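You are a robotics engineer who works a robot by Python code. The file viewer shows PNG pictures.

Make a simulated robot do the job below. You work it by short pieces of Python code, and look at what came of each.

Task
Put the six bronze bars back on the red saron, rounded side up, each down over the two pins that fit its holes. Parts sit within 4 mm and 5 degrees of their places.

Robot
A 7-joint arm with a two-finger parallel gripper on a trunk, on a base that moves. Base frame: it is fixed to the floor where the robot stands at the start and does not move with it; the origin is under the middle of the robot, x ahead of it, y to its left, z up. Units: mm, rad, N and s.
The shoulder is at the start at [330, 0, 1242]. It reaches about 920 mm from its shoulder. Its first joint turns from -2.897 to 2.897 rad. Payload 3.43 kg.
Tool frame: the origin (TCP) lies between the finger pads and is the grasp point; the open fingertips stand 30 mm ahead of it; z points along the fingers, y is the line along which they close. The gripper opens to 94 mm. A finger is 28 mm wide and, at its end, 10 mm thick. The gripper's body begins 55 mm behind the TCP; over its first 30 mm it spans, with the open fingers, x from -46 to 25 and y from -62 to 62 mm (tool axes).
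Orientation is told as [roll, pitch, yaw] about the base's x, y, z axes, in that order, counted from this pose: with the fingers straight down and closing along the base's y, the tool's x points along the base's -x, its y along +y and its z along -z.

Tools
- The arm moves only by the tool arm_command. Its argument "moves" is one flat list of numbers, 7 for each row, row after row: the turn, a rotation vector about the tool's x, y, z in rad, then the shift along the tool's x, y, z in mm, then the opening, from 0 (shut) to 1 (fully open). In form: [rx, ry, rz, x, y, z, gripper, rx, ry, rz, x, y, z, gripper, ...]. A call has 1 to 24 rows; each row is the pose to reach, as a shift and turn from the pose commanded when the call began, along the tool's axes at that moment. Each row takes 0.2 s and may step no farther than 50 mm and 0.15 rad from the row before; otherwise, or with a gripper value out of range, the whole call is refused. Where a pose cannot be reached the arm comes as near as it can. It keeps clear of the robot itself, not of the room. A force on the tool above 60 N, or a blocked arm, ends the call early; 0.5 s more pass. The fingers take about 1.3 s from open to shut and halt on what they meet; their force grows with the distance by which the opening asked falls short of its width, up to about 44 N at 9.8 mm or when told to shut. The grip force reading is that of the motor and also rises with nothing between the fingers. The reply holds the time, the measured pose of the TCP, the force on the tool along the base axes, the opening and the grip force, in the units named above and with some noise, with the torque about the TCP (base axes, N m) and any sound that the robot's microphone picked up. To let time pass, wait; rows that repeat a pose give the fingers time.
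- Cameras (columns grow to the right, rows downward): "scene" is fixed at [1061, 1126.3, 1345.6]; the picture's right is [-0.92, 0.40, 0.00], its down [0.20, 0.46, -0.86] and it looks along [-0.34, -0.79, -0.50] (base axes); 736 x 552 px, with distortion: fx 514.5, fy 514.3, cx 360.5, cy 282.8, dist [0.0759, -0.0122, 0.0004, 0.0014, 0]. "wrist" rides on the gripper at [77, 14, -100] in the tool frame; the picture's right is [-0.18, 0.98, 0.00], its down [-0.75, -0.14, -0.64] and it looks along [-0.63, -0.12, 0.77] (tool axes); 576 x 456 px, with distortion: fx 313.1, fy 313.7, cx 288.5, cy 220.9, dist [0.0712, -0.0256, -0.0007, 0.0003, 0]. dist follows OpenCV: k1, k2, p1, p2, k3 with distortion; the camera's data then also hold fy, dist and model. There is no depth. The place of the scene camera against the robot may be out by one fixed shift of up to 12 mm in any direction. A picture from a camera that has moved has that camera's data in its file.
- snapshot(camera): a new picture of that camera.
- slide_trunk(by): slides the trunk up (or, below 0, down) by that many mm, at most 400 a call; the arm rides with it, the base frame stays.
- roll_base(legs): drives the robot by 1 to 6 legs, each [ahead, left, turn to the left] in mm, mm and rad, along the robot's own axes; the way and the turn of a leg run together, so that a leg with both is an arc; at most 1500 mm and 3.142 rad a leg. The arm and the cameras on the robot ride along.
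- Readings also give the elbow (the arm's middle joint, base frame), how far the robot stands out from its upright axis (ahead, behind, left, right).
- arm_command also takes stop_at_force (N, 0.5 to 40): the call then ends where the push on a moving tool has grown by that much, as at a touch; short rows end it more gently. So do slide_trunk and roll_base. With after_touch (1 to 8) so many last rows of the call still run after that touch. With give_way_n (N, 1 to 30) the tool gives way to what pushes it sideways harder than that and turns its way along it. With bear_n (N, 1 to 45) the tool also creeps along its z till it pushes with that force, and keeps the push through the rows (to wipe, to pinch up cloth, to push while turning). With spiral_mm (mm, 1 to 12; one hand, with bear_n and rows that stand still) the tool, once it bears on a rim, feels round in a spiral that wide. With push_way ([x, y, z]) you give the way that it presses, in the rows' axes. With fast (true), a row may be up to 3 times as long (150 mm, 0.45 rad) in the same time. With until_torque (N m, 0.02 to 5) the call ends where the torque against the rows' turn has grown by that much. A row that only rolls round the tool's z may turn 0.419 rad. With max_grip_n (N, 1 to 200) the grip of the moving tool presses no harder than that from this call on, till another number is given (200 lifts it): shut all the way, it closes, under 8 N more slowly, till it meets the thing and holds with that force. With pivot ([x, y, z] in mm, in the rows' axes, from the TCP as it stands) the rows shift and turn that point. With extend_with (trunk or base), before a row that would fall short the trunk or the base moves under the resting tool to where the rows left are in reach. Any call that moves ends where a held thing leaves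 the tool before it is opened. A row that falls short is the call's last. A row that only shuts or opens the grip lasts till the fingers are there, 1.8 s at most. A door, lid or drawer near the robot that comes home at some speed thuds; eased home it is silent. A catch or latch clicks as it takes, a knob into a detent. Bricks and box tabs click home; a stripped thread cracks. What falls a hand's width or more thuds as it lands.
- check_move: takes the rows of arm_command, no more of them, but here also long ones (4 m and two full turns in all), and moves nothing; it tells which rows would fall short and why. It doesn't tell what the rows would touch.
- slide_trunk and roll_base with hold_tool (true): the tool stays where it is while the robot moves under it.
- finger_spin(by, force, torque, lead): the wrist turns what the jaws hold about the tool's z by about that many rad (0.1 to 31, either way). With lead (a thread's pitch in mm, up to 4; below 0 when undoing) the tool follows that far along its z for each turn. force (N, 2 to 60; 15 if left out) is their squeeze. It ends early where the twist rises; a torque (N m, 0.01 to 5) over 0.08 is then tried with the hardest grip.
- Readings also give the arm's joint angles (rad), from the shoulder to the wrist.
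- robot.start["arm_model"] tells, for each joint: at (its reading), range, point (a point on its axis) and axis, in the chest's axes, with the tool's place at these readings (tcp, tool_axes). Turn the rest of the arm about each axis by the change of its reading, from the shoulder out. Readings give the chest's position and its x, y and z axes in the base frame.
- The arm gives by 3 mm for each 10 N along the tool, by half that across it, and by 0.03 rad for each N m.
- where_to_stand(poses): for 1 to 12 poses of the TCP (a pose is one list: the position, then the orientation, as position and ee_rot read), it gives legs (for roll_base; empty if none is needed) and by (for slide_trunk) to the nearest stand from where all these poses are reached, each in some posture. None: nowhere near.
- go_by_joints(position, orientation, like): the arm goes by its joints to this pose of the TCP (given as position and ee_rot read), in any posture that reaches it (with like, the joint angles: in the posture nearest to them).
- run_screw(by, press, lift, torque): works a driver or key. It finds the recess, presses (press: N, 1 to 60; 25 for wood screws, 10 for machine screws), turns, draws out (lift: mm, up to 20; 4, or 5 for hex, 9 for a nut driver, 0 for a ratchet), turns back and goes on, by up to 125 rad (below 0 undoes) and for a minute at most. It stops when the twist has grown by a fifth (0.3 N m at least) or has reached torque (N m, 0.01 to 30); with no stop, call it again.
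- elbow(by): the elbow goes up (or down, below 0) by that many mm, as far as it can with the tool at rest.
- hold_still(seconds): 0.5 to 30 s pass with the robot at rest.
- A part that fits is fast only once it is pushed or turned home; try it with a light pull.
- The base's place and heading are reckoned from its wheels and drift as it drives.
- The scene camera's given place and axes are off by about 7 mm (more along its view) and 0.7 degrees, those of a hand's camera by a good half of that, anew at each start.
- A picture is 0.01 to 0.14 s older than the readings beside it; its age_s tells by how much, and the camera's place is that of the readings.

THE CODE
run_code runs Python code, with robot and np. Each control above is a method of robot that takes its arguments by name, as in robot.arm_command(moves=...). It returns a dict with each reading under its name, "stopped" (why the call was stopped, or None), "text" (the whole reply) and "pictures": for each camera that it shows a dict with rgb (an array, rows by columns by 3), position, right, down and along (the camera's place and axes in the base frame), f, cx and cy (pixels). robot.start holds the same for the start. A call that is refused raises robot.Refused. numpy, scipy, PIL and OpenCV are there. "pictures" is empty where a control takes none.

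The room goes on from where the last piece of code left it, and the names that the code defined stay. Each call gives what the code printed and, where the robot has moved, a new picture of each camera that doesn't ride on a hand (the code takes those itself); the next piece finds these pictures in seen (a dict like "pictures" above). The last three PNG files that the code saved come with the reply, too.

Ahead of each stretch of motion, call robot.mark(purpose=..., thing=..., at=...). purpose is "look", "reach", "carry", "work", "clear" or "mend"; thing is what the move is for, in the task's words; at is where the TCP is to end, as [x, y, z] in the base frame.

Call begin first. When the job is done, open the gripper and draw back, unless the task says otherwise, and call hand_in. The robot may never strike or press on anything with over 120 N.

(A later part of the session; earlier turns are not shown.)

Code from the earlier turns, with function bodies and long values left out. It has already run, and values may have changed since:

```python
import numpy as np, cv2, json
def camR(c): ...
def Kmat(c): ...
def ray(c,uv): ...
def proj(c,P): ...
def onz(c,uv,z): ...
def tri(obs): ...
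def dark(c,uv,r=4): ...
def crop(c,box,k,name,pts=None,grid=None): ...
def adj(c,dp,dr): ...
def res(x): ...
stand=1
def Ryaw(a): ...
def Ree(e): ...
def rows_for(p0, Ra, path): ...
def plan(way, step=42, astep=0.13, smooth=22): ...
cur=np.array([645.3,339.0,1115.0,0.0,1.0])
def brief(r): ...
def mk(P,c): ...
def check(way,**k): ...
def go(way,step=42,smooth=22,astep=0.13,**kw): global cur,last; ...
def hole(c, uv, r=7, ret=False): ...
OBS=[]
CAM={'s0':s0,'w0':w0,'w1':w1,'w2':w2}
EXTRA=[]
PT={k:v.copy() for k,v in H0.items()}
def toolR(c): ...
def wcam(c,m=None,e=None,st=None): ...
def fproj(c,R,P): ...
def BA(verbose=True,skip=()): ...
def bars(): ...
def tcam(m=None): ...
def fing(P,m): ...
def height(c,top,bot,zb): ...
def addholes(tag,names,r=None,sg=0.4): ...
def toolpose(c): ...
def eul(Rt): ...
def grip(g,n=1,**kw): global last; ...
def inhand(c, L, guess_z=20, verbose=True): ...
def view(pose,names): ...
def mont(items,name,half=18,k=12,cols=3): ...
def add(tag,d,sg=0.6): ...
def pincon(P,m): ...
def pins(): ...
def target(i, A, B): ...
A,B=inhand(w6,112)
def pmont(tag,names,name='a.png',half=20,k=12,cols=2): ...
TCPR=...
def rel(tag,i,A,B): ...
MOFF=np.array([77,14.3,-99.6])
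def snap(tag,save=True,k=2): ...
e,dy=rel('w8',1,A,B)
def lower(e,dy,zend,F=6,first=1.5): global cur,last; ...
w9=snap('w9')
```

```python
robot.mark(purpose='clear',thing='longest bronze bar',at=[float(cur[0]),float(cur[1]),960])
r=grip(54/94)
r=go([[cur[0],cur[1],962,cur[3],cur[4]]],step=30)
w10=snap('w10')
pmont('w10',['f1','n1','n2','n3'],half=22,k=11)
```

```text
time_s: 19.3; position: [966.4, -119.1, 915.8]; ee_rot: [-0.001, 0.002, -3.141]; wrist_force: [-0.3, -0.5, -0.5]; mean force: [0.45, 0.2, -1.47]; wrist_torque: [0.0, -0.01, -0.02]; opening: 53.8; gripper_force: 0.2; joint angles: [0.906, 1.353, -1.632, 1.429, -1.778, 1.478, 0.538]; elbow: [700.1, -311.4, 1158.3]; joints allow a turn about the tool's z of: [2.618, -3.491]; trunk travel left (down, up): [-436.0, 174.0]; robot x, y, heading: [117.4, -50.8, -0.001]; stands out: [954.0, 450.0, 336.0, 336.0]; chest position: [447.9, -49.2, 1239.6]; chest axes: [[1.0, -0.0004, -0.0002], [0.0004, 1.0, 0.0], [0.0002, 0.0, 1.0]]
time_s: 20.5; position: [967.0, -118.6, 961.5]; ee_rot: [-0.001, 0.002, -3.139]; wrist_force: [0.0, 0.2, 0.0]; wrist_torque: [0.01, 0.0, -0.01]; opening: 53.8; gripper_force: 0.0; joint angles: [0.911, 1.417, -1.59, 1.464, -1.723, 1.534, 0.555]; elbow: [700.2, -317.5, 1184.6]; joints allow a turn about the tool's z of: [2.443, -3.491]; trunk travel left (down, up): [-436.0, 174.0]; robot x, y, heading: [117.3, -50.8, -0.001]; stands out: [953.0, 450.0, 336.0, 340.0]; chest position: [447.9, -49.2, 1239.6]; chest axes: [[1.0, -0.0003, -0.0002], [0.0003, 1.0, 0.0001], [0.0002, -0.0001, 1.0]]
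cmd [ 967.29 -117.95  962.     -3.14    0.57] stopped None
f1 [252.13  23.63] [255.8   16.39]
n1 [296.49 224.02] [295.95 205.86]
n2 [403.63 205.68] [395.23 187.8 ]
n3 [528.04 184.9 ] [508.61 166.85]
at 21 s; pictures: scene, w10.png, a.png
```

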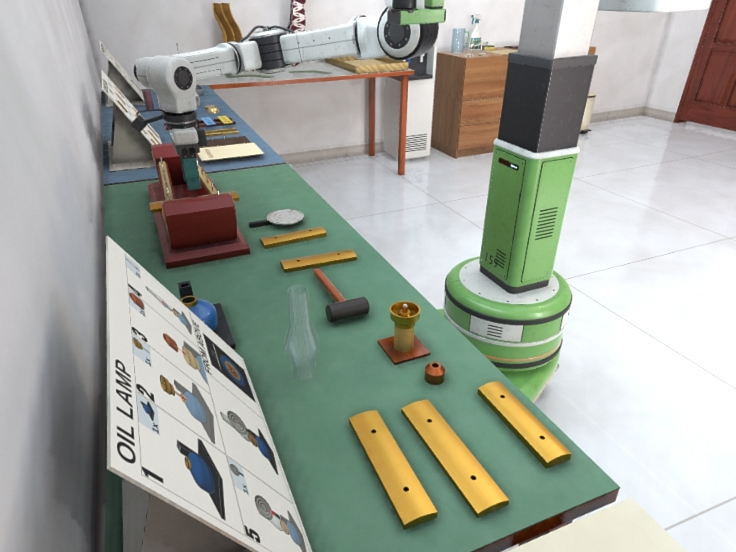

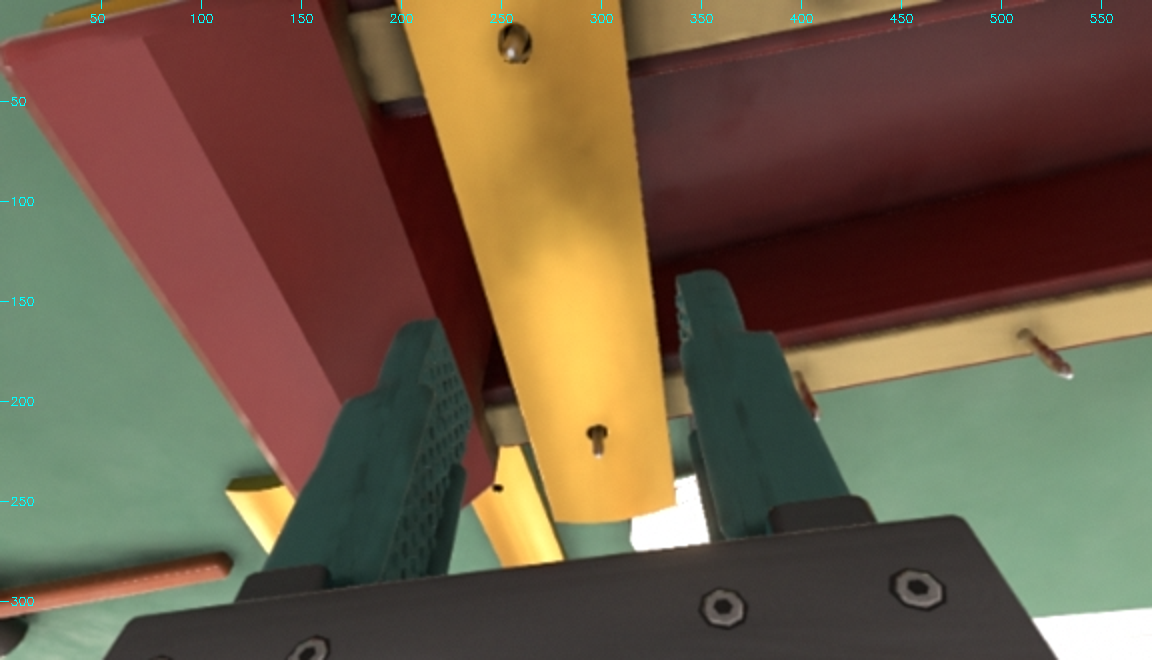

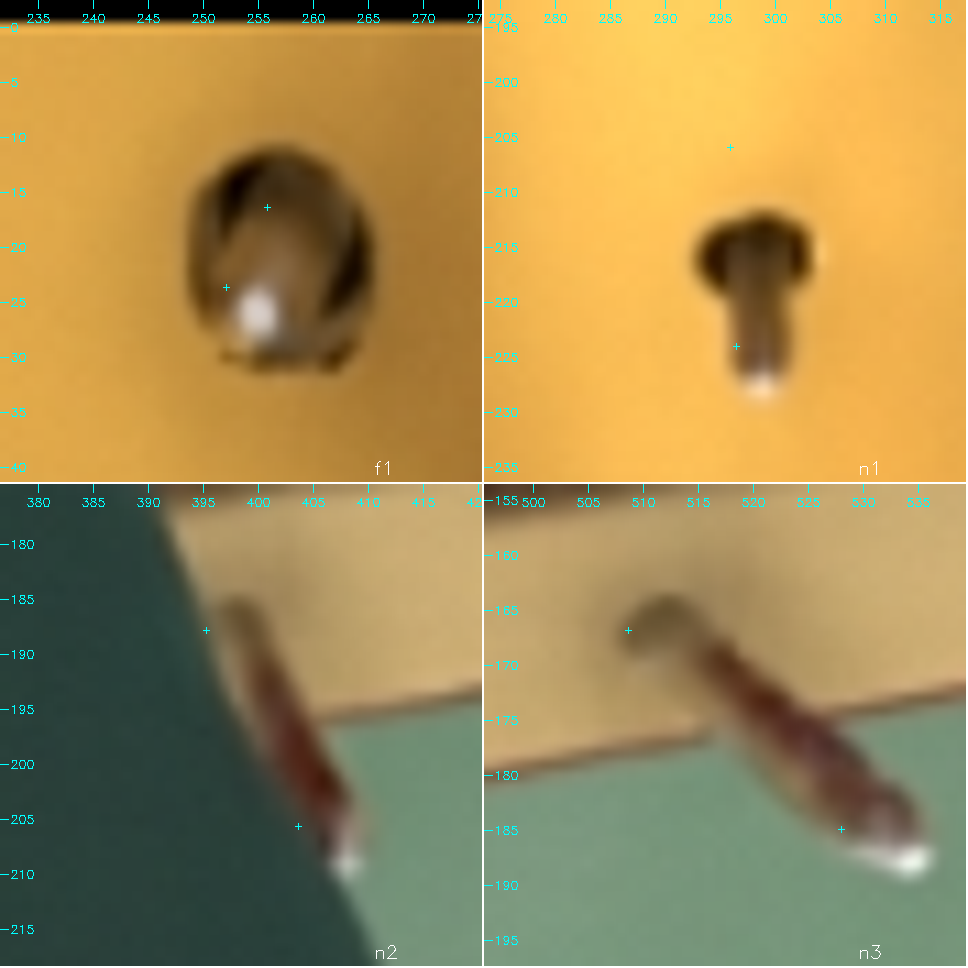

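```python
add('w10',{'n1':(298.8,225.5),'n2':(407,207),'n3':(532,185),'n3b':(511.7,166.8)});add('w10',{'f1':(256.5,24)},1.0)
OBS[:]=[o for o in OBS if not(o[0]=='w1' and o[1]=='B2')]
add('w10',{'A2':hole(w10,(248.5,243.5),3)},1.0)
BA(False);bars();pins()
def barpose(b,ref):
    c=(PT[b+'1']+PT[b+'2'])/2; d=PT[b+'2']-PT[b+'1']; a=np.arctan2(d[1],d[0]); a=a+np.pi*np.round((ref-a)/np.pi); return c[0],c[1],a
bx,by,ba=barpose('B',-np.pi)
robot.mark(purpose='reach',thing='bronze bar beside the mallet',at=[bx,by,811])
r=go([[930,-80,985,-np.pi,0.6],[790,55,960,ba,0.7],[bx,by,895,ba,0.7],[bx,by,850,ba,0.7]])
w11=snap('w11');addholes('w11',['B1','B2']);BA(False);bars()
```

```text
cost 24.7 mount [-0.48  2.51  0.38] [-0.15  0.2   0.05] sd [0.48 0.33 0.57] [0.09 0.13 0.1 ] scene [ 1.95 -7.27 -6.12] [-0.13 -0.45  0.06] st {0: array([-0.88,  0.04, -0.02])}
A [754.67 -44.58 791.68] 91.7 3.17
B [737.25  99.23 790.34] 96.1 -3.4
C [653.78 299.52 789.61] 111.3 93.33
D [843.25 690.25 789.34] 102.1 88.85
E [758.35 705.4  788.52] 107.4 91.08
F [634.35 697.94 791.2 ] 87.2 90.43
1 [ 968.18 -117.08  903.2 ] 112.5 0.1
2 [ 968.64 -184.54  903.24] 107.6 0.54
3 [ 967.75 -252.25  903.9 ] 99.7 0.76
4 [ 969.89 -321.6   902.61] 100.3 -1.6
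5 [ 969.88 -389.15  902.61] 95.3 -2.23
6 [ 968.99 -462.67  903.22] 86.4 -2.34
time_s: 23.6; position: [735.6, 102.1, 848.2]; ee_rot: [0.002, -0.002, 3.082]; wrist_force: [-0.3, 0.4, 0.1]; wrist_torque: [0.03, 0.0, 0.03]; opening: 66.7; gripper_force: 0.1; joint angles: [0.66, 1.182, -1.866, 2.066, -2.049, 1.515, 1.538]; elbow: [738.0, -226.7, 1090.0]; joints allow a turn about the tool's z of: [1.745, -4.887]; trunk travel left (down, up): [-436.0, 174.0]; robot x, y, heading: [117.3, -50.8, -0.001]; stands out: [731.0, 450.0, 336.0, 328.0]; chest position: [447.9, -49.1, 1239.4]; chest axes: [[1.0, -0.0003, -0.0002], [0.0003, 1.0, 0.0], [0.0002, 0.0, 1.0]]
cmd [737.25  99.23 850.    -3.2    0.7 ] stopped None
B1 pred [300.82 213.55] got [298.92 215.72] [ 8.24 10.87]
B2 pred [266.05  43.93] got [260.95  46.72] [15.98 18.59]
cost 25.3 mount [-0.36  2.53  0.34] [-0.16  0.17  0.07] sd [0.47 0.33 0.57] [0.09 0.12 0.1 ] scene [ 2.52 -7.79 -6.2 ] [-0.12 -0.4   0.03] st {0: array([-0.74,  0.16, -0.02])}
A [754.57 -44.22 791.93] 91.7 3.09
B [737.02 100.71 791.48] 96.3 -2.82
C [653.8  299.77 790.08] 111.1 93.31
D [843.35 690.2  789.83] 102.1 88.82
E [758.47 705.34 789.02] 107.3 91.05
F [634.51 697.89 791.71] 87.1 90.44
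at 24 s; pictures: scene, w11.png
```

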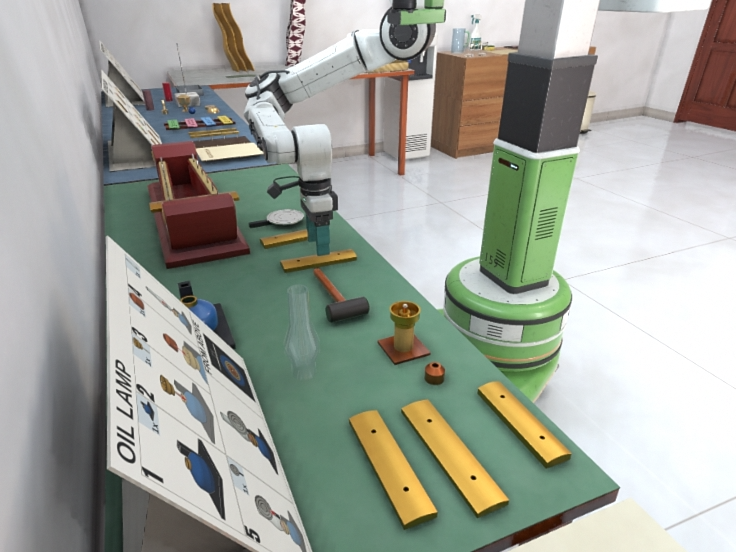

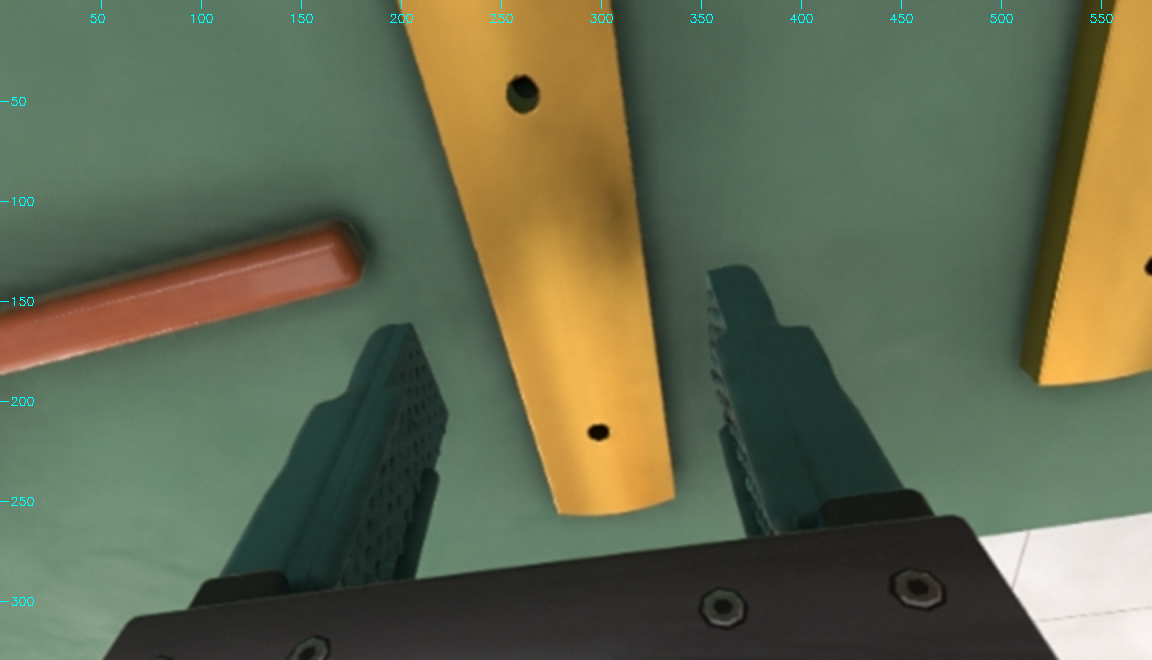

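```python
print('mallet end',onz(wcam(w11),(180,135),790))
def pick(b,c,g,z=811.2):
    p,Rt=toolpose(c);bx,by,ba=barpose(b,cur[3]);e=eul(Rt);da=(ba-e[2]+np.pi)%(2*np.pi)-np.pi
    d=np.array([bx,by,z])-p;print('tool',p,e*57.3,'delta',d,da*57.3)
    t=cur[:3]+d
    P=plan([cur,[t[0],t[1],t[2]+14,cur[3]+da,g],[t[0],t[1],t[2],cur[3]+da,g]],step=14,smooth=4)
    r=robot.arm_command(moves=mk(P,cur));cur[:]=P[-1];print(r['text'].replace('\n','; '))
    if r['stopped'] is None and r['wrist_force'][2]<6: grip(0)
pick('B',w11,0.62)
w12=snap('w12');inhand(w12,97);print(toolpose(w12)[0])
```

```text
mallet end [756.04 152.02 790.  ]
tool [736.52 100.8  848.02] [ -0.06  -0.23 176.63] delta [  0.51  -0.09 -36.82] 0.556608747359829
time_s: 24.9; position: [737.0, 98.3, 812.8]; ee_rot: [-0.001, -0.004, 3.093]; wrist_force: [0.1, -0.1, -0.6]; wrist_torque: [-0.01, -0.01, 0.04]; opening: 58.4; gripper_force: 0.1; joint angles: [0.665, 1.143, -1.93, 2.005, -2.107, 1.456, 1.499]; elbow: [728.8, -225.9, 1073.9]; joints allow a turn about the tool's z of: [2.094, -4.887]; trunk travel left (down, up): [-436.0, 174.0]; robot x, y, heading: [117.4, -50.8, -0.001]; stands out: [727.0, 450.0, 336.0, 328.0]; chest position: [447.9, -49.1, 1239.4]; chest axes: [[1.0, -0.0003, -0.0002], [0.0003, 1.0, 0.0], [0.0002, 0.0, 1.0]]
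time_s: 26.4; position: [737.3, 98.6, 812.8]; ee_rot: [-0.001, -0.004, 3.093]; wrist_force: [-0.6, 0.0, -0.1]; mean force: [-0.26, 0.07, 0.02]; wrist_torque: [0.15, 0.38, 0.07]; opening: 42.9; gripper_force: 44.4; joint angles: [0.665, 1.143, -1.929, 2.004, -2.107, 1.454, 1.497]; elbow: [728.8, -225.9, 1073.9]; joints allow a turn about the tool's z of: [2.094, -4.887]; trunk travel left (down, up): [-436.0, 174.0]; robot x, y, heading: [117.3, -50.8, -0.001]; stands out: [727.0, 450.0, 336.0, 328.0]; chest position: [447.9, -49.1, 1239.3]; chest axes: [[1.0, -0.0004, -0.0002], [0.0004, 1.0, 0.0], [0.0002, 0.0, 1.0]]
px [255.8  74.2] [299.86 259.27] tool [47.24 -0.33 21.18] [-49.76  -0.3   21.18]
[737.66  99.   812.04]
at 26 s; pictures: scene, w12.png
```

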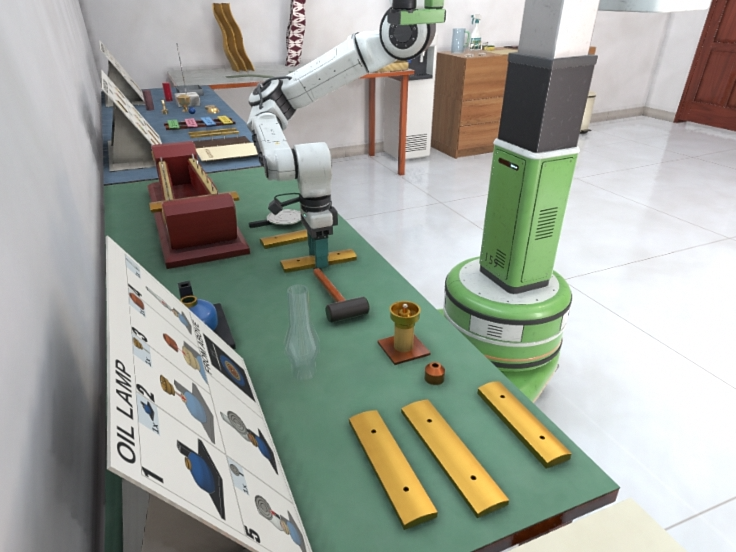

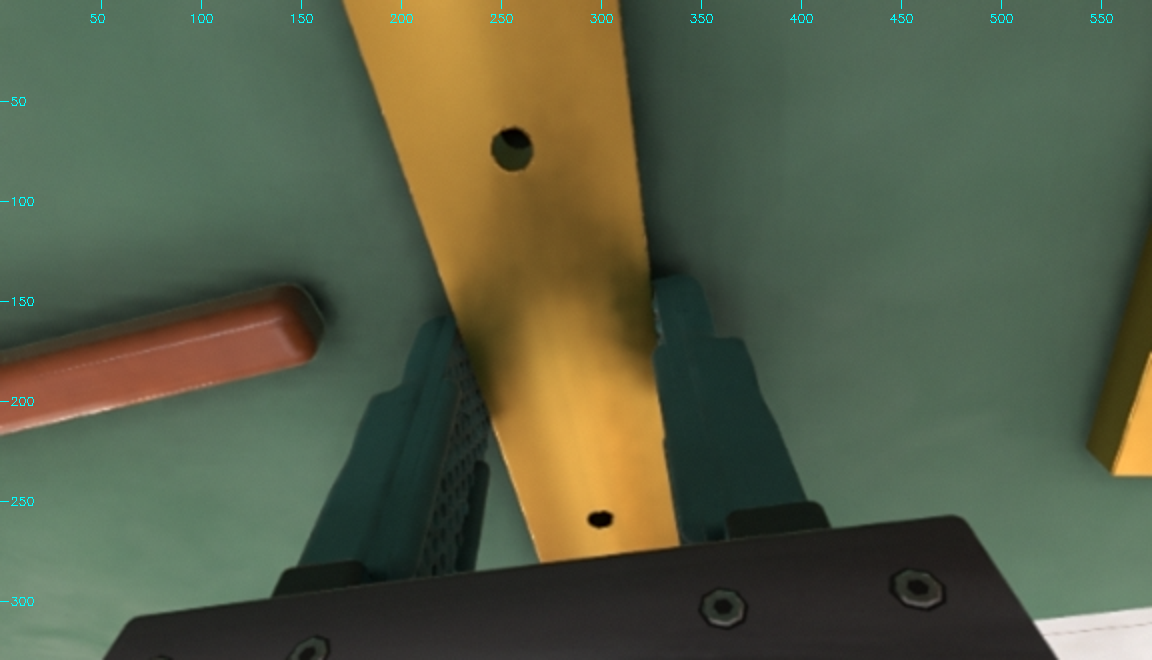

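```python
def layout():
    c1=(PT['n1']+PT['f1'])/2
    seen_={o[1] for o in OBS if o[0][0]=='w' and o[0] not in('w0','w1')}
    for i in range(1,7):
        L=112.2-5*(i-1);c=c1+[0.35*(i-1),-67.6*(i-1),0]
        for a,sg in(('n',-1),('f',1)):
            n=f'{a}{i}'
            if n not in seen_: PT[n]=c+[sg*L/2,sg*0.25,0]
            if n+'b' not in seen_: PT[n+'b']=PT[n]-[0,0,19.7]
layout();pins()
robot.mark(purpose='carry',thing='fourth bronze bar',at=[969.5,-320,917])
r=go([[cur[0],cur[1],900,cur[3],0],[790,30,985,-np.pi,0],[940,-170,985,-np.pi,0],[978,-254,962,-np.pi+0.004,0]])
w13=snap('w13');A,B=inhand(w13,97)
pmont('w13',['f2','f4','f5','n2','n4','n5'],half=22,k=10,cols=3)
```

```text
1 [ 968.17 -117.07  903.24] 112.5 0.08
2 [ 968.61 -184.55  903.29] 107.7 0.54
3 [ 968.89 -252.5   903.6 ] 102.2 0.53
4 [ 969.22 -319.87  903.24] 97.2 0.29
5 [ 969.57 -387.47  903.24] 92.2 0.31
6 [ 969.92 -455.07  903.24] 87.2 0.33
time_s: 29.9; position: [979.2, -254.6, 959.1]; ee_rot: [-0.002, -0.004, -3.139]; wrist_force: [0.4, 0.7, -8.2]; wrist_torque: [-0.01, 0.04, 0.01]; opening: 42.9; gripper_force: 44.0; joint angles: [1.051, 1.44, -1.6, 1.251, -1.684, 1.504, 0.204]; elbow: [660.4, -346.8, 1190.7]; joints allow a turn about the tool's z of: [2.793, -3.142]; trunk travel left (down, up): [-436.0, 174.0]; robot x, y, heading: [117.3, -50.8, -0.001]; stands out: [965.0, 449.0, 336.0, 371.0]; chest position: [448.2, -49.2, 1239.5]; chest axes: [[1.0, -0.0003, -0.0004], [0.0003, 1.0, 0.0001], [0.0004, -0.0001, 1.0]]
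cmd [ 978.   -254.    962.     -3.14    0.  ] stopped None
px [256.19  74.19] [299.75 259.26] tool [47.21 -0.2  21.23] [-49.79  -0.36  21.23]
f2 [116.57  89.21] [132.6   76.56]
f4 [415.63  39.77] [402.97  30.91]
f5 [593.51   6.48] [561.44   0.42]
n2 [202.6  249.74] [208.28 230.49]
n4 [403.81 215.12] [395.53 196.79]
n5 [525.44 194.54] [507.21 176.54]
at 30 s; pictures: scene, w13.png, a.png
```

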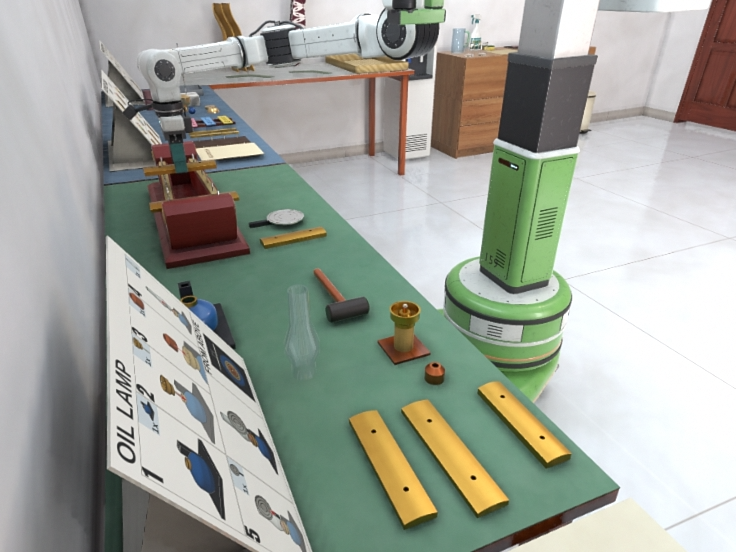

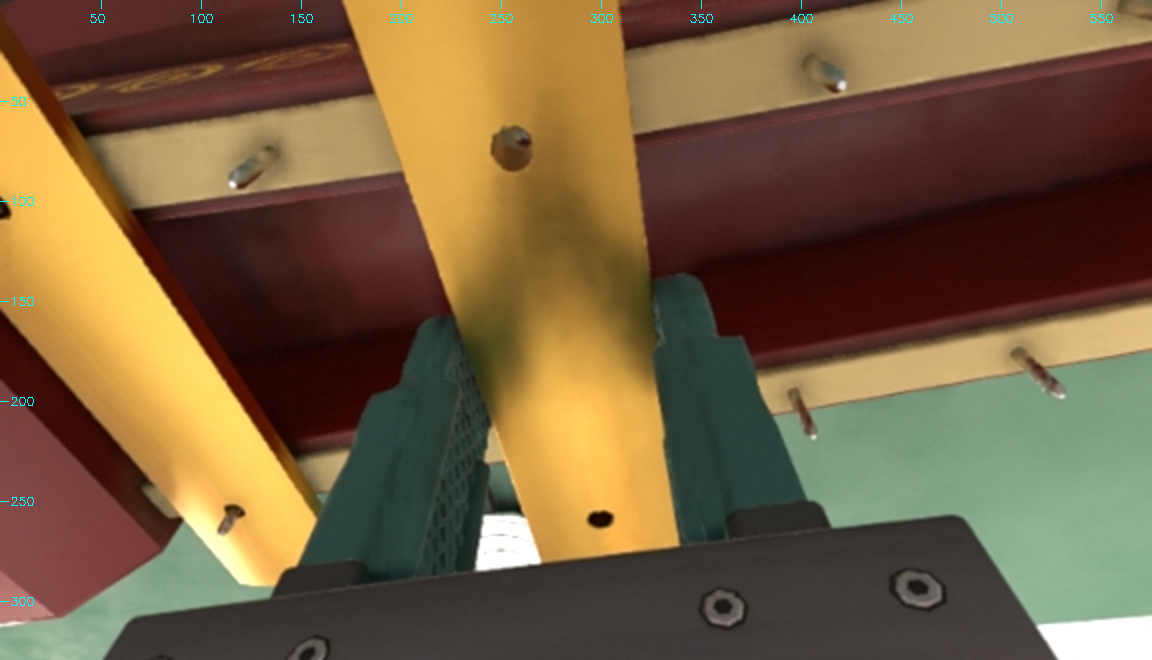

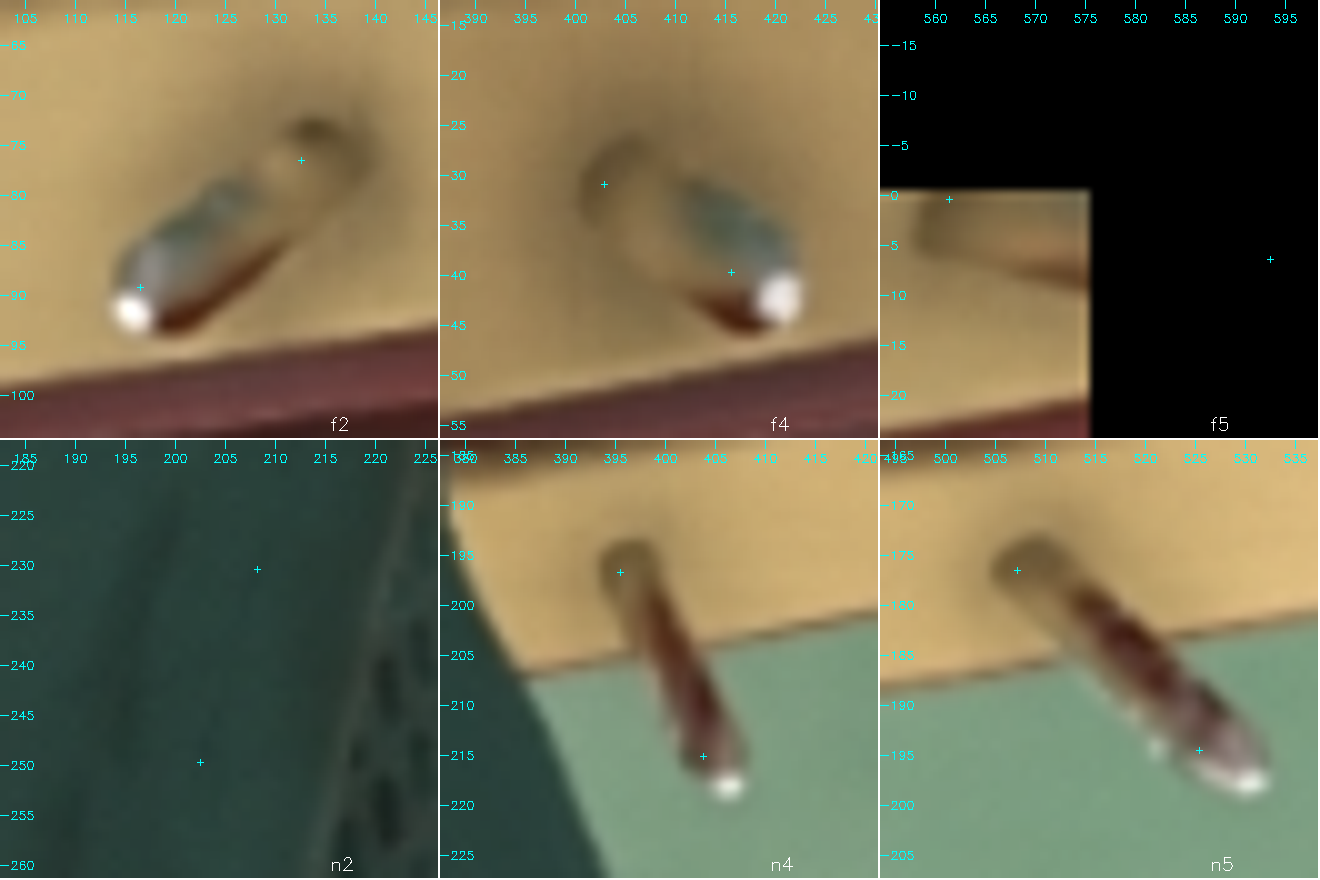

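```python
add('w13',{'f2':(118.8,89),'f2b':(134.8,77),'f4':(416.8,39.8),'f4b':(405.8,31.8),'n4':(405,215.5),'n4b':(396.3,196),'n5':(528,195),'n5b':(508.8,176.2),'n1':(110.7,263.7)})
def regular(P,m):
    r=[]
    for a in 'nf':
        I=[i for i in range(1,7) if f'{a}{i}' in P]; X=np.array([P[f'{a}{i}'] for i in I]); M=np.c_[np.ones(len(I)),I]
        r+=list(((X-M@np.linalg.lstsq(M,X,rcond=None)[0])/0.25).ravel())
    for i in range(2,7):
        if f'n{i}' in P: r.append((P[f'n{i}'][2]-P['n1'][2])/0.4)
    return np.array(r)
EXTRA.append(regular)
BA(False);pins()
def hover(i,tag,A,B,z=940.5,via=True):
    p,Rt=toolpose(CAM[tag]);tx,ty,tyaw=target(i,A,B);e=eul(Rt);da=(tyaw-e[2]+np.pi)%(2*np.pi)-np.pi
    off=cur[:3]-p;print('target',tx,ty,np.degrees(tyaw),'cmd-actual',off,np.degrees(cur[3]+da-tyaw))
    return np.array([tx,ty,z,tyaw]),off
T,off=hover(4,'w13',A,B)
```

```text
cost 39.3 mount [-0.82  2.65  0.28] [-0.08  0.33  0.03] sd [0.44 0.32 0.56] [0.08 0.1  0.08] scene [ 1.38 -7.86 -6.89] [-0.11 -0.36  0.12] st {0: array([-0.41,  0.4 , -0.03])}
1 [ 968.37 -116.89  903.01] 112.0 0.01
2 [ 968.58 -184.66  902.89] 107.3 0.36
3 [ 968.79 -252.79  903.12] 102.0 0.3
4 [ 969.02 -320.73  903.01] 97.1 0.28
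5 [ 969.46 -388.17  903.17] 92.4 1.18
6 [ 969.46 -456.69  903.09] 87.0 0.59
target 970.3108643248546 -321.0076174568905 -179.62777292813863 cmd-actual [-1.2   0.76  2.95] 0.09548792713508511
at 30 s; pictures: none, as the robot has not moved
```

```python
r=go([[T[0]+1,T[1]+12,952,T[3],0],[T[0]-1.2,T[1],942,T[3],0]],step=25,smooth=8)
w14=snap('w14',False);rel('w14',4,A,B)
pmont('w14',['f3','f4','f5','n2','n5','n6'],half=22,k=10,cols=3)
```

```text
time_s: 31.3; position: [970.7, -319.8, 939.4]; ee_rot: [0.0, -0.004, -3.139]; wrist_force: [-0.4, -0.5, -8.7]; wrist_torque: [0.0, 0.01, 0.0]; opening: 42.9; gripper_force: 43.4; joint angles: [1.11, 1.421, -1.616, 1.14, -1.689, 1.47, 0.038]; elbow: [646.1, -358.9, 1184.6]; joints allow a turn about the tool's z of: [2.967, -2.967]; trunk travel left (down, up): [-436.0, 174.0]; robot x, y, heading: [117.4, -50.8, -0.001]; stands out: [956.0, 449.0, 336.0, 402.0]; chest position: [448.2, -49.3, 1239.5]; chest axes: [[1.0, -0.0003, -0.0004], [0.0003, 1.0, 0.0002], [0.0004, -0.0002, 1.0]]
cmd [ 969.11 -321.01  942.     -3.14    0.  ] stopped None
tool [ 970.56 -320.21  938.53] [   0.03   -0.27 -179.97] pin-hole far [-0.08 -0.51 -4.08] near [-0.14 -1.07 -4.51] dyaw deg 0.33
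f3 [94.92 88.85] [115.78  74.44]
f4 [260.24  63.33] [263.42  51.03]
f5 [440.11  29.7 ] [422.62  20.84]
n2 [ 91.74 276.61] [106.16 253.8 ]
n5 [421.86 221.54] [410.73 199.93]
n6 [563.64 198.43] [536.33 177.94]
at 31 s; pictures: scene, a.png
```

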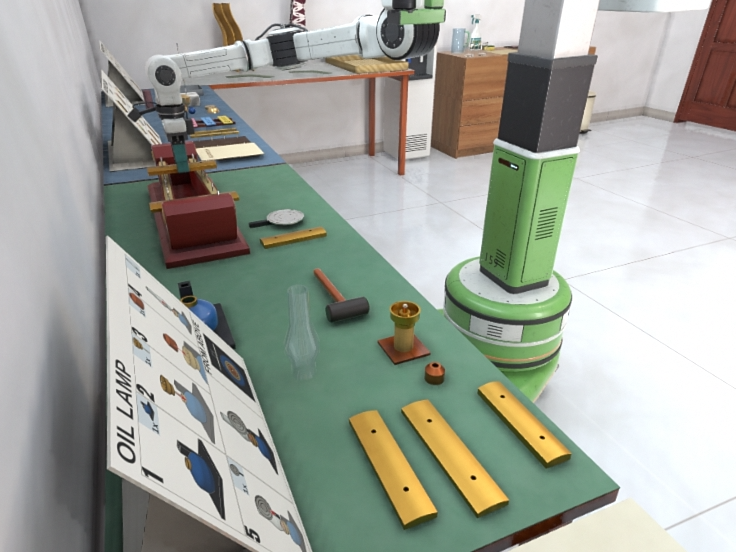

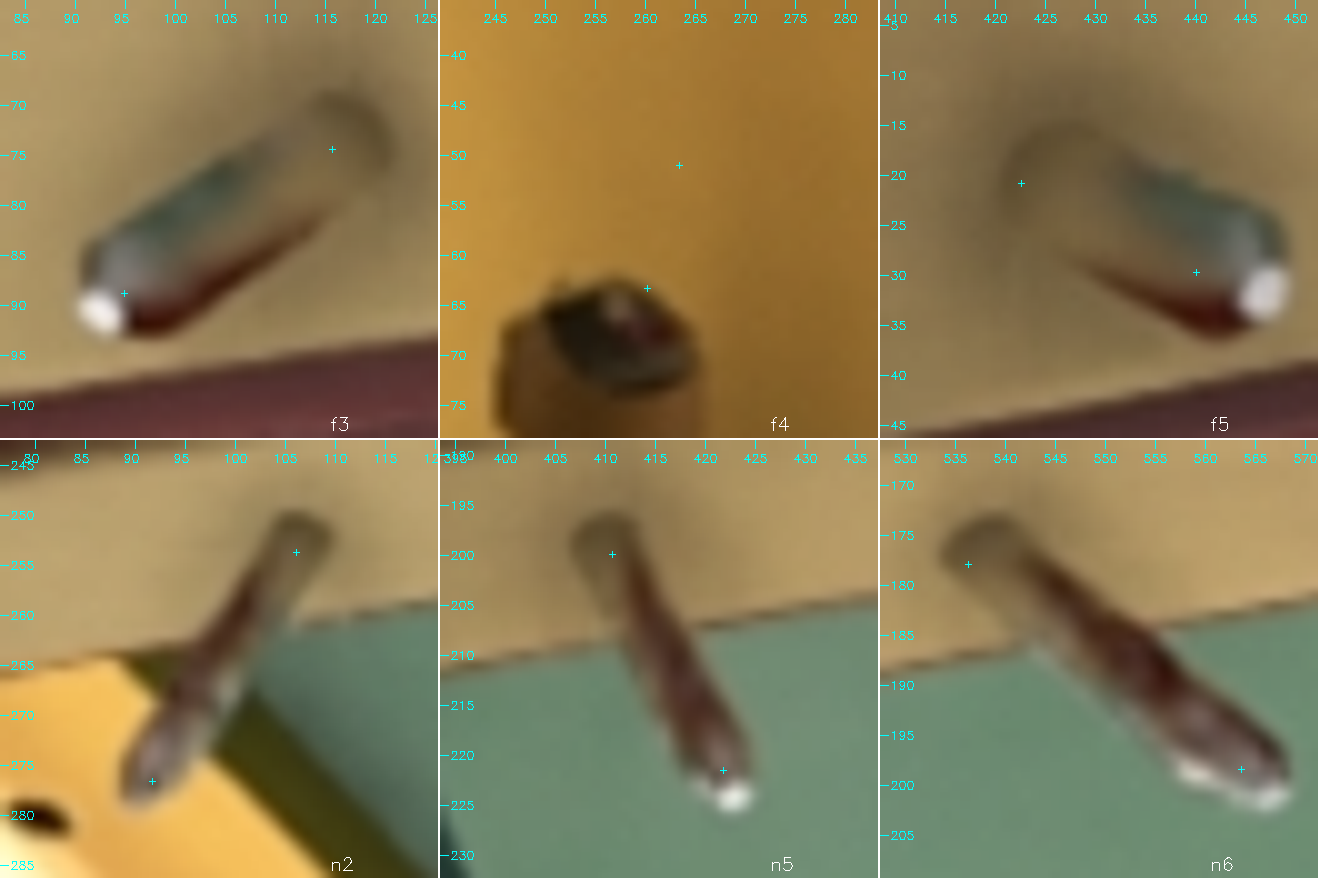

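```python
add('w14',{'f3':(96.3,87.8),'f3b':(116.3,73.8),'f5':(442.2,29.2),'f5b':(427,21.3),'n2':(92,276),'n2b':(106.5,252.3),'n5':(421.3,221.7),'n5b':(409.9,198.8),'n6':(563.8,198.2),'n6b':(538,176.3)})
add('w14',{'f4':(262,63)},1.2)
BA(False);pins();e,dy=rel('w14',4,A,B)
if np.abs(e[:2]).max()<1.6:
    r=lower(e*[1,0.5,0],dy*0.6,914)
    w15=snap('w15')
```

```text
cost 51.1 mount [-0.95  2.74  0.26] [-0.04  0.38  0.02] sd [0.42 0.3  0.56] [0.07 0.09 0.08] scene [ 0.89 -7.9  -7.18] [-0.12 -0.37  0.14] st {0: array([-0.29,  0.55, -0.04])}
1 [ 968.41 -116.9   902.9 ] 112.0 0.03
2 [ 968.65 -184.66  902.8 ] 107.2 0.35
3 [ 968.87 -252.81  902.97] 101.9 0.22
4 [ 969.08 -320.74  902.9 ] 96.9 0.18
5 [ 969.32 -388.72  902.96] 91.9 0.24
6 [ 969.57 -456.72  903.09] 86.8 0.34
tool [ 970.55 -320.11  938.94] [   0.02   -0.27 -179.95] pin-hole far [-0.09 -0.73 -4.59] near [ 0.02 -1.09 -5.03] dyaw deg 0.21
time_s: 33.9; position: [970.1, -320.4, 917.4]; ee_rot: [-0.001, -0.004, -3.131]; wrist_force: [-0.1, 0.9, -6.4]; wrist_torque: [0.03, -0.08, 0.01]; opening: 42.9; gripper_force: 43.8; joint angles: [1.105, 1.37, -1.597, 1.117, -1.74, 1.463, 0.014]; elbow: [646.9, -355.9, 1166.2]; joints allow a turn about the tool's z of: [2.967, -2.967]; trunk travel left (down, up): [-436.0, 174.0]; robot x, y, heading: [117.4, -50.8, -0.001]; stands out: [957.0, 450.0, 336.0, 401.0]; chest position: [448.1, -49.3, 1239.5]; chest axes: [[1.0, -0.0003, -0.0004], [0.0003, 1.0, 0.0001], [0.0004, -0.0001, 1.0]]; stopped in row 10: the force on the tool changed by as much as was asked; the commanded pose now lies on the row's line, as far along as the tool got
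at 34 s; pictures: scene, w15.png
```

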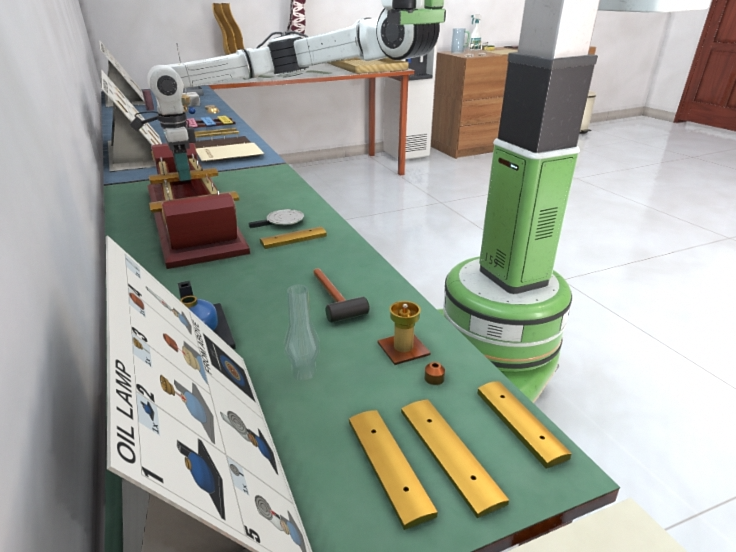

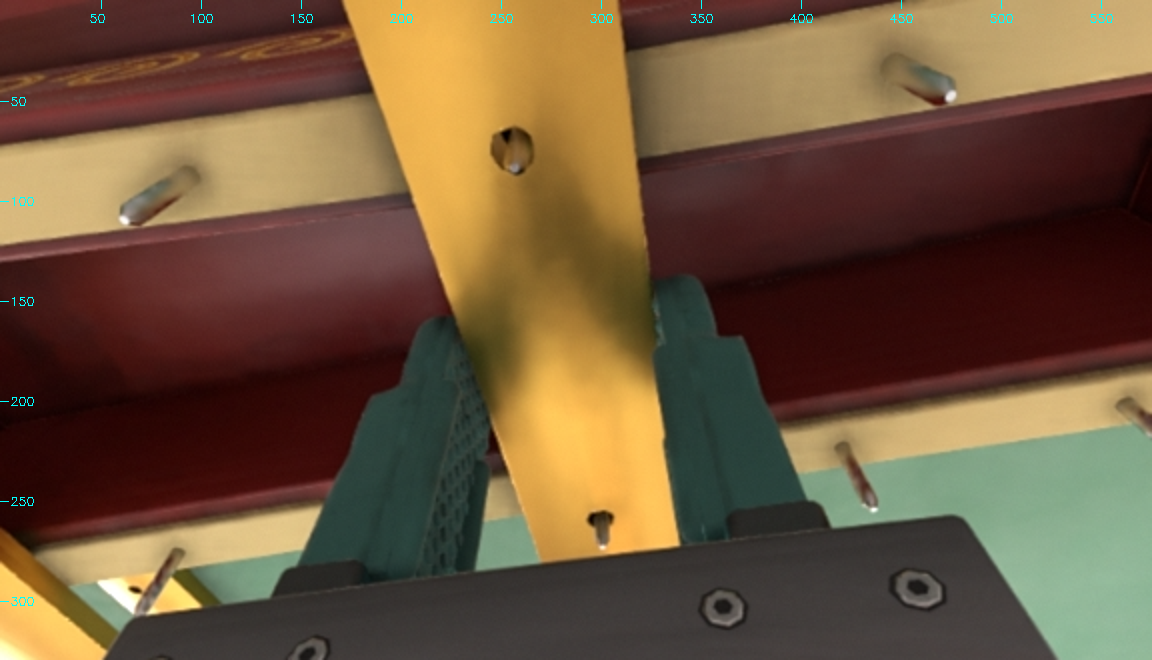

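```python
robot.mark(purpose='clear',thing='fourth bronze bar',at=[float(cur[0]),float(cur[1]),965])
r=grip(51/94);cur[2]=r['position'][2]+1
bx,by,ba=barpose('A',-np.pi)
robot.mark(purpose='reach',thing='fifth bronze bar',at=[bx,by,812])
r=go([[cur[0],cur[1],985,cur[3],cur[4]],[850,-160,985,-np.pi,0.62],[bx+8,by-10,930,ba,0.65],[bx,by,850,ba,0.65]],smooth=16)
w16=snap('w16');addholes('w16',['A1','A2']);BA(False);bars()
```

```text
time_s: 35.0; position: [969.6, -320.1, 917.7]; ee_rot: [-0.001, -0.004, -3.131]; wrist_force: [-0.1, 0.3, 1.0]; mean force: [0.29, 0.06, -1.37]; wrist_torque: [-0.03, -0.01, 0.0]; opening: 50.9; gripper_force: 0.1; joint angles: [1.105, 1.37, -1.599, 1.119, -1.738, 1.463, 0.016]; elbow: [642.8, -356.6, 1166.2]; joints allow a turn about the tool's z of: [2.967, -2.967]; trunk travel left (down, up): [-436.0, 174.0]; robot x, y, heading: [117.3, -50.8, -0.001]; stands out: [956.0, 450.0, 336.0, 401.0]; chest position: [447.9, -49.2, 1239.7]; chest axes: [[1.0, -0.0003, -0.0002], [0.0003, 1.0, 0.0001], [0.0002, -0.0001, 1.0]]
time_s: 38.7; position: [755.0, -44.6, 848.9]; ee_rot: [0.001, -0.002, -3.082]; wrist_force: [-0.2, 0.4, -0.2]; wrist_torque: [-0.01, 0.04, -0.01]; opening: 60.8; gripper_force: 0.1; joint angles: [1.141, 1.206, -1.908, 2.119, -2.056, 1.494, 1.0]; elbow: [623.7, -347.2, 1096.1]; joints allow a turn about the tool's z of: [2.443, -4.363]; trunk travel left (down, up): [-436.0, 174.0]; robot x, y, heading: [117.3, -50.8, -0.001]; stands out: [742.0, 450.0, 336.0, 371.0]; chest position: [448.4, -48.4, 1240.3]; chest axes: [[1.0, -0.0003, -0.0002], [0.0003, 1.0, 0.0], [0.0002, 0.0, 1.0]]
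cmd [754.85 -44.73 850.    -3.08   0.65] stopped None
A1 pred [296.4  213.81] got [296.03 215.03] [ 8.52 11.04]
A2 pred [261.86  54.27] got [262.44  55.77] [15.7  18.02]
cost 51.5 mount [-0.91  2.73  0.23] [-0.04  0.38  0.02] sd [0.42 0.3  0.56] [0.07 0.09 0.07] scene [ 1.06 -7.89 -7.21] [-0.12 -0.35  0.13] st {0: array([-0.35,  0.58, -0.04])}
A [754.65 -44.55 791.65] 91.7 3.11
B [736.94 100.57 791.17] 96.2 -2.73
C [653.57 299.58 789.55] 111.2 93.38
D [842.09 689.68 788.99] 101.8 88.94
E [757.34 704.75 788.39] 107.1 91.16
F [633.6  697.33 791.45] 87.0 90.57
at 39 s; pictures: scene, w16.png
```

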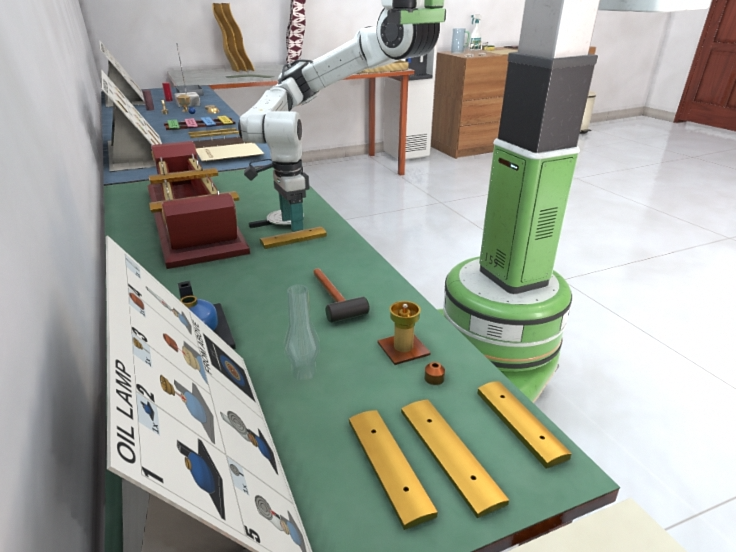

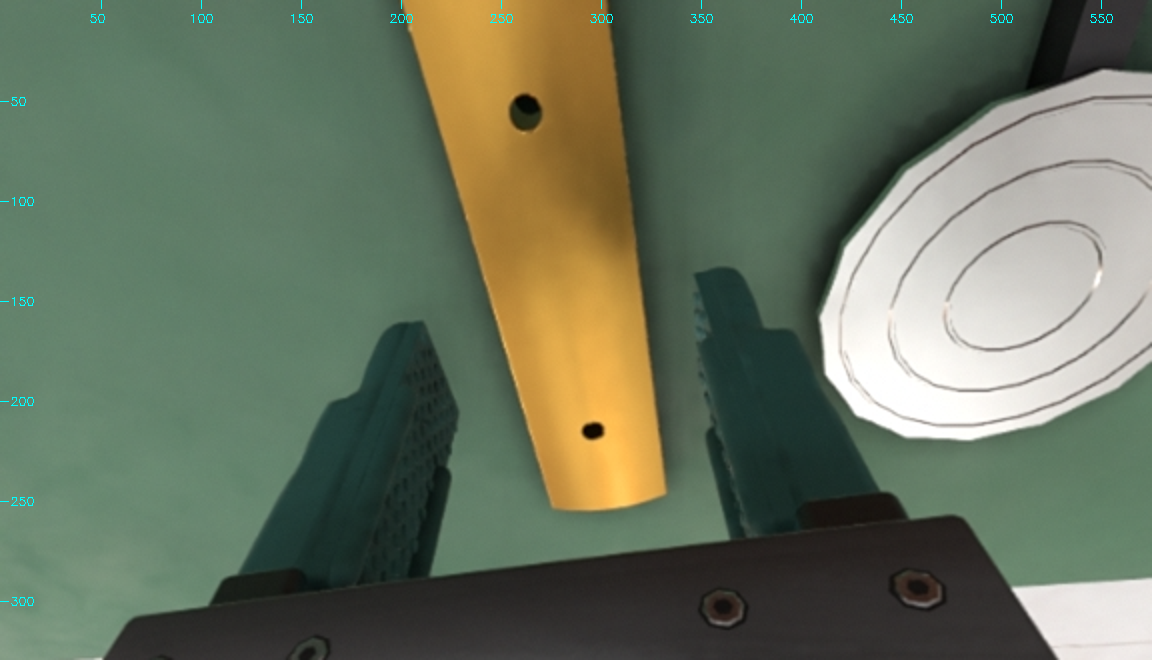

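```python
pick('A',w16,0.6)
w17=snap('w17',False);A,B=inhand(w17,92);print(toolpose(w17)[0])
assert 38<last['opening']<45
T,off=hover(5,'w17',A,B)
way=[[cur[0],cur[1],910,cur[3],0],[790,-100,985,-np.pi,0],[950,-345,985,T[3],0],[T[0]-1.2,T[1],968,T[3],0],[T[0]-1.2,T[1],944,T[3],0]]
check(way,smooth=14)
robot.mark(purpose='carry',thing='fifth bronze bar',at=[T[0],T[1],917])
r=go(way,smooth=14)
w18=snap('w18');A,B=inhand(w18,92);rel('w18',5,A,B)
layout();pmont('w18',['f4','f5','f6','n3','n6'],half=22,k=10,cols=3)
```

```text
tool [755.45 -45.36 848.41] [   0.04   -0.21 -176.64] delta [ -0.8    0.81 -37.21] -0.2654832401318264
time_s: 40.2; position: [754.6, -44.3, 810.2]; ee_rot: [0.001, -0.002, -3.082]; wrist_force: [0.4, -0.3, -0.6]; wrist_torque: [0.06, -0.01, 0.03]; opening: 56.3; gripper_force: 0.1; joint angles: [1.141, 1.164, -1.976, 2.054, -2.121, 1.436, 0.977]; elbow: [619.7, -338.6, 1080.6]; joints allow a turn about the tool's z of: [2.618, -4.363]; trunk travel left (down, up): [-436.0, 174.0]; robot x, y, heading: [117.4, -50.8, -0.001]; stands out: [742.0, 450.0, 336.0, 365.0]; chest position: [448.3, -48.5, 1240.3]; chest axes: [[1.0, -0.0004, -0.0002], [0.0004, 1.0, 0.0], [0.0002, 0.0, 1.0]]
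time_s: 41.4; position: [754.8, -44.4, 810.5]; ee_rot: [0.0, -0.002, -3.09]; wrist_force: [-0.6, -0.6, 2.9]; mean force: [-0.12, 0.02, 0.83]; wrist_torque: [0.18, -0.05, -0.03]; opening: 41.4; gripper_force: 43.7; joint angles: [1.141, 1.162, -1.976, 2.054, -2.121, 1.436, 0.983]; elbow: [619.7, -338.6, 1080.6]; joints allow a turn about the tool's z of: [2.618, -4.363]; trunk travel left (down, up): [-436.0, 174.0]; robot x, y, heading: [117.3, -50.8, -0.001]; stands out: [742.0, 450.0, 336.0, 365.0]; chest position: [448.3, -48.5, 1240.3]; chest axes: [[1.0, -0.0003, -0.0001], [0.0003, 1.0, 0.0], [0.0001, 0.0, 1.0]]
px [257.14  82.68] [299.14 258.33] tool [44.66 -0.39 19.82] [-47.34  -0.25  19.82]
[755.15 -45.09 810.36]
target 970.6340675185213 -389.0860075720932 -179.8376979824285 cmd-actual [-1.1   1.17  2.43] 0.02838105440489765
15 rows
every row is in reach
time_s: 45.0; position: [970.7, -388.0, 941.6]; ee_rot: [0.002, 0.0, -3.138]; wrist_force: [-0.2, -0.9, -8.8]; wrist_torque: [0.01, 0.01, -0.01]; opening: 41.4; gripper_force: 43.8; joint angles: [1.114, 1.414, -1.574, 0.942, -1.695, 1.477, -0.168]; elbow: [641.8, -361.0, 1183.4]; joints allow a turn about the tool's z of: [3.142, -2.793]; trunk travel left (down, up): [-436.0, 174.0]; robot x, y, heading: [117.3, -50.8, -0.001]; stands out: [957.0, 449.0, 336.0, 445.0]; chest position: [448.6, -48.6, 1240.2]; chest axes: [[1.0, -0.0004, -0.0004], [0.0004, 1.0, 0.0002], [0.0004, -0.0002, 1.0]]
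cmd [ 969.43 -389.09  944.     -3.14    0.  ] stopped None
px [256.9   82.22] [299.06 258.27] tool [44.86 -0.41 19.68] [-47.14  -0.27  19.68]
tool [ 971.14 -387.99  941.61] [  -0.09   -0.22 -179.9 ] pin-hole far [-0.64 -1.13 -8.79] near [-0.55 -1.2  -9.11] dyaw deg 0.04
f4 [103.97  92.95] [123.45  78.68]
f5 [263.59  68.99] [266.55  56.48]
f6 [435.36  36.46] [419.1   27.19]
n3 [ 92.4  270.03] [106.91 247.58]
n6 [420.8  215.29] [409.81 194.16]
at 45 s; pictures: scene, w18.png, a.png
```

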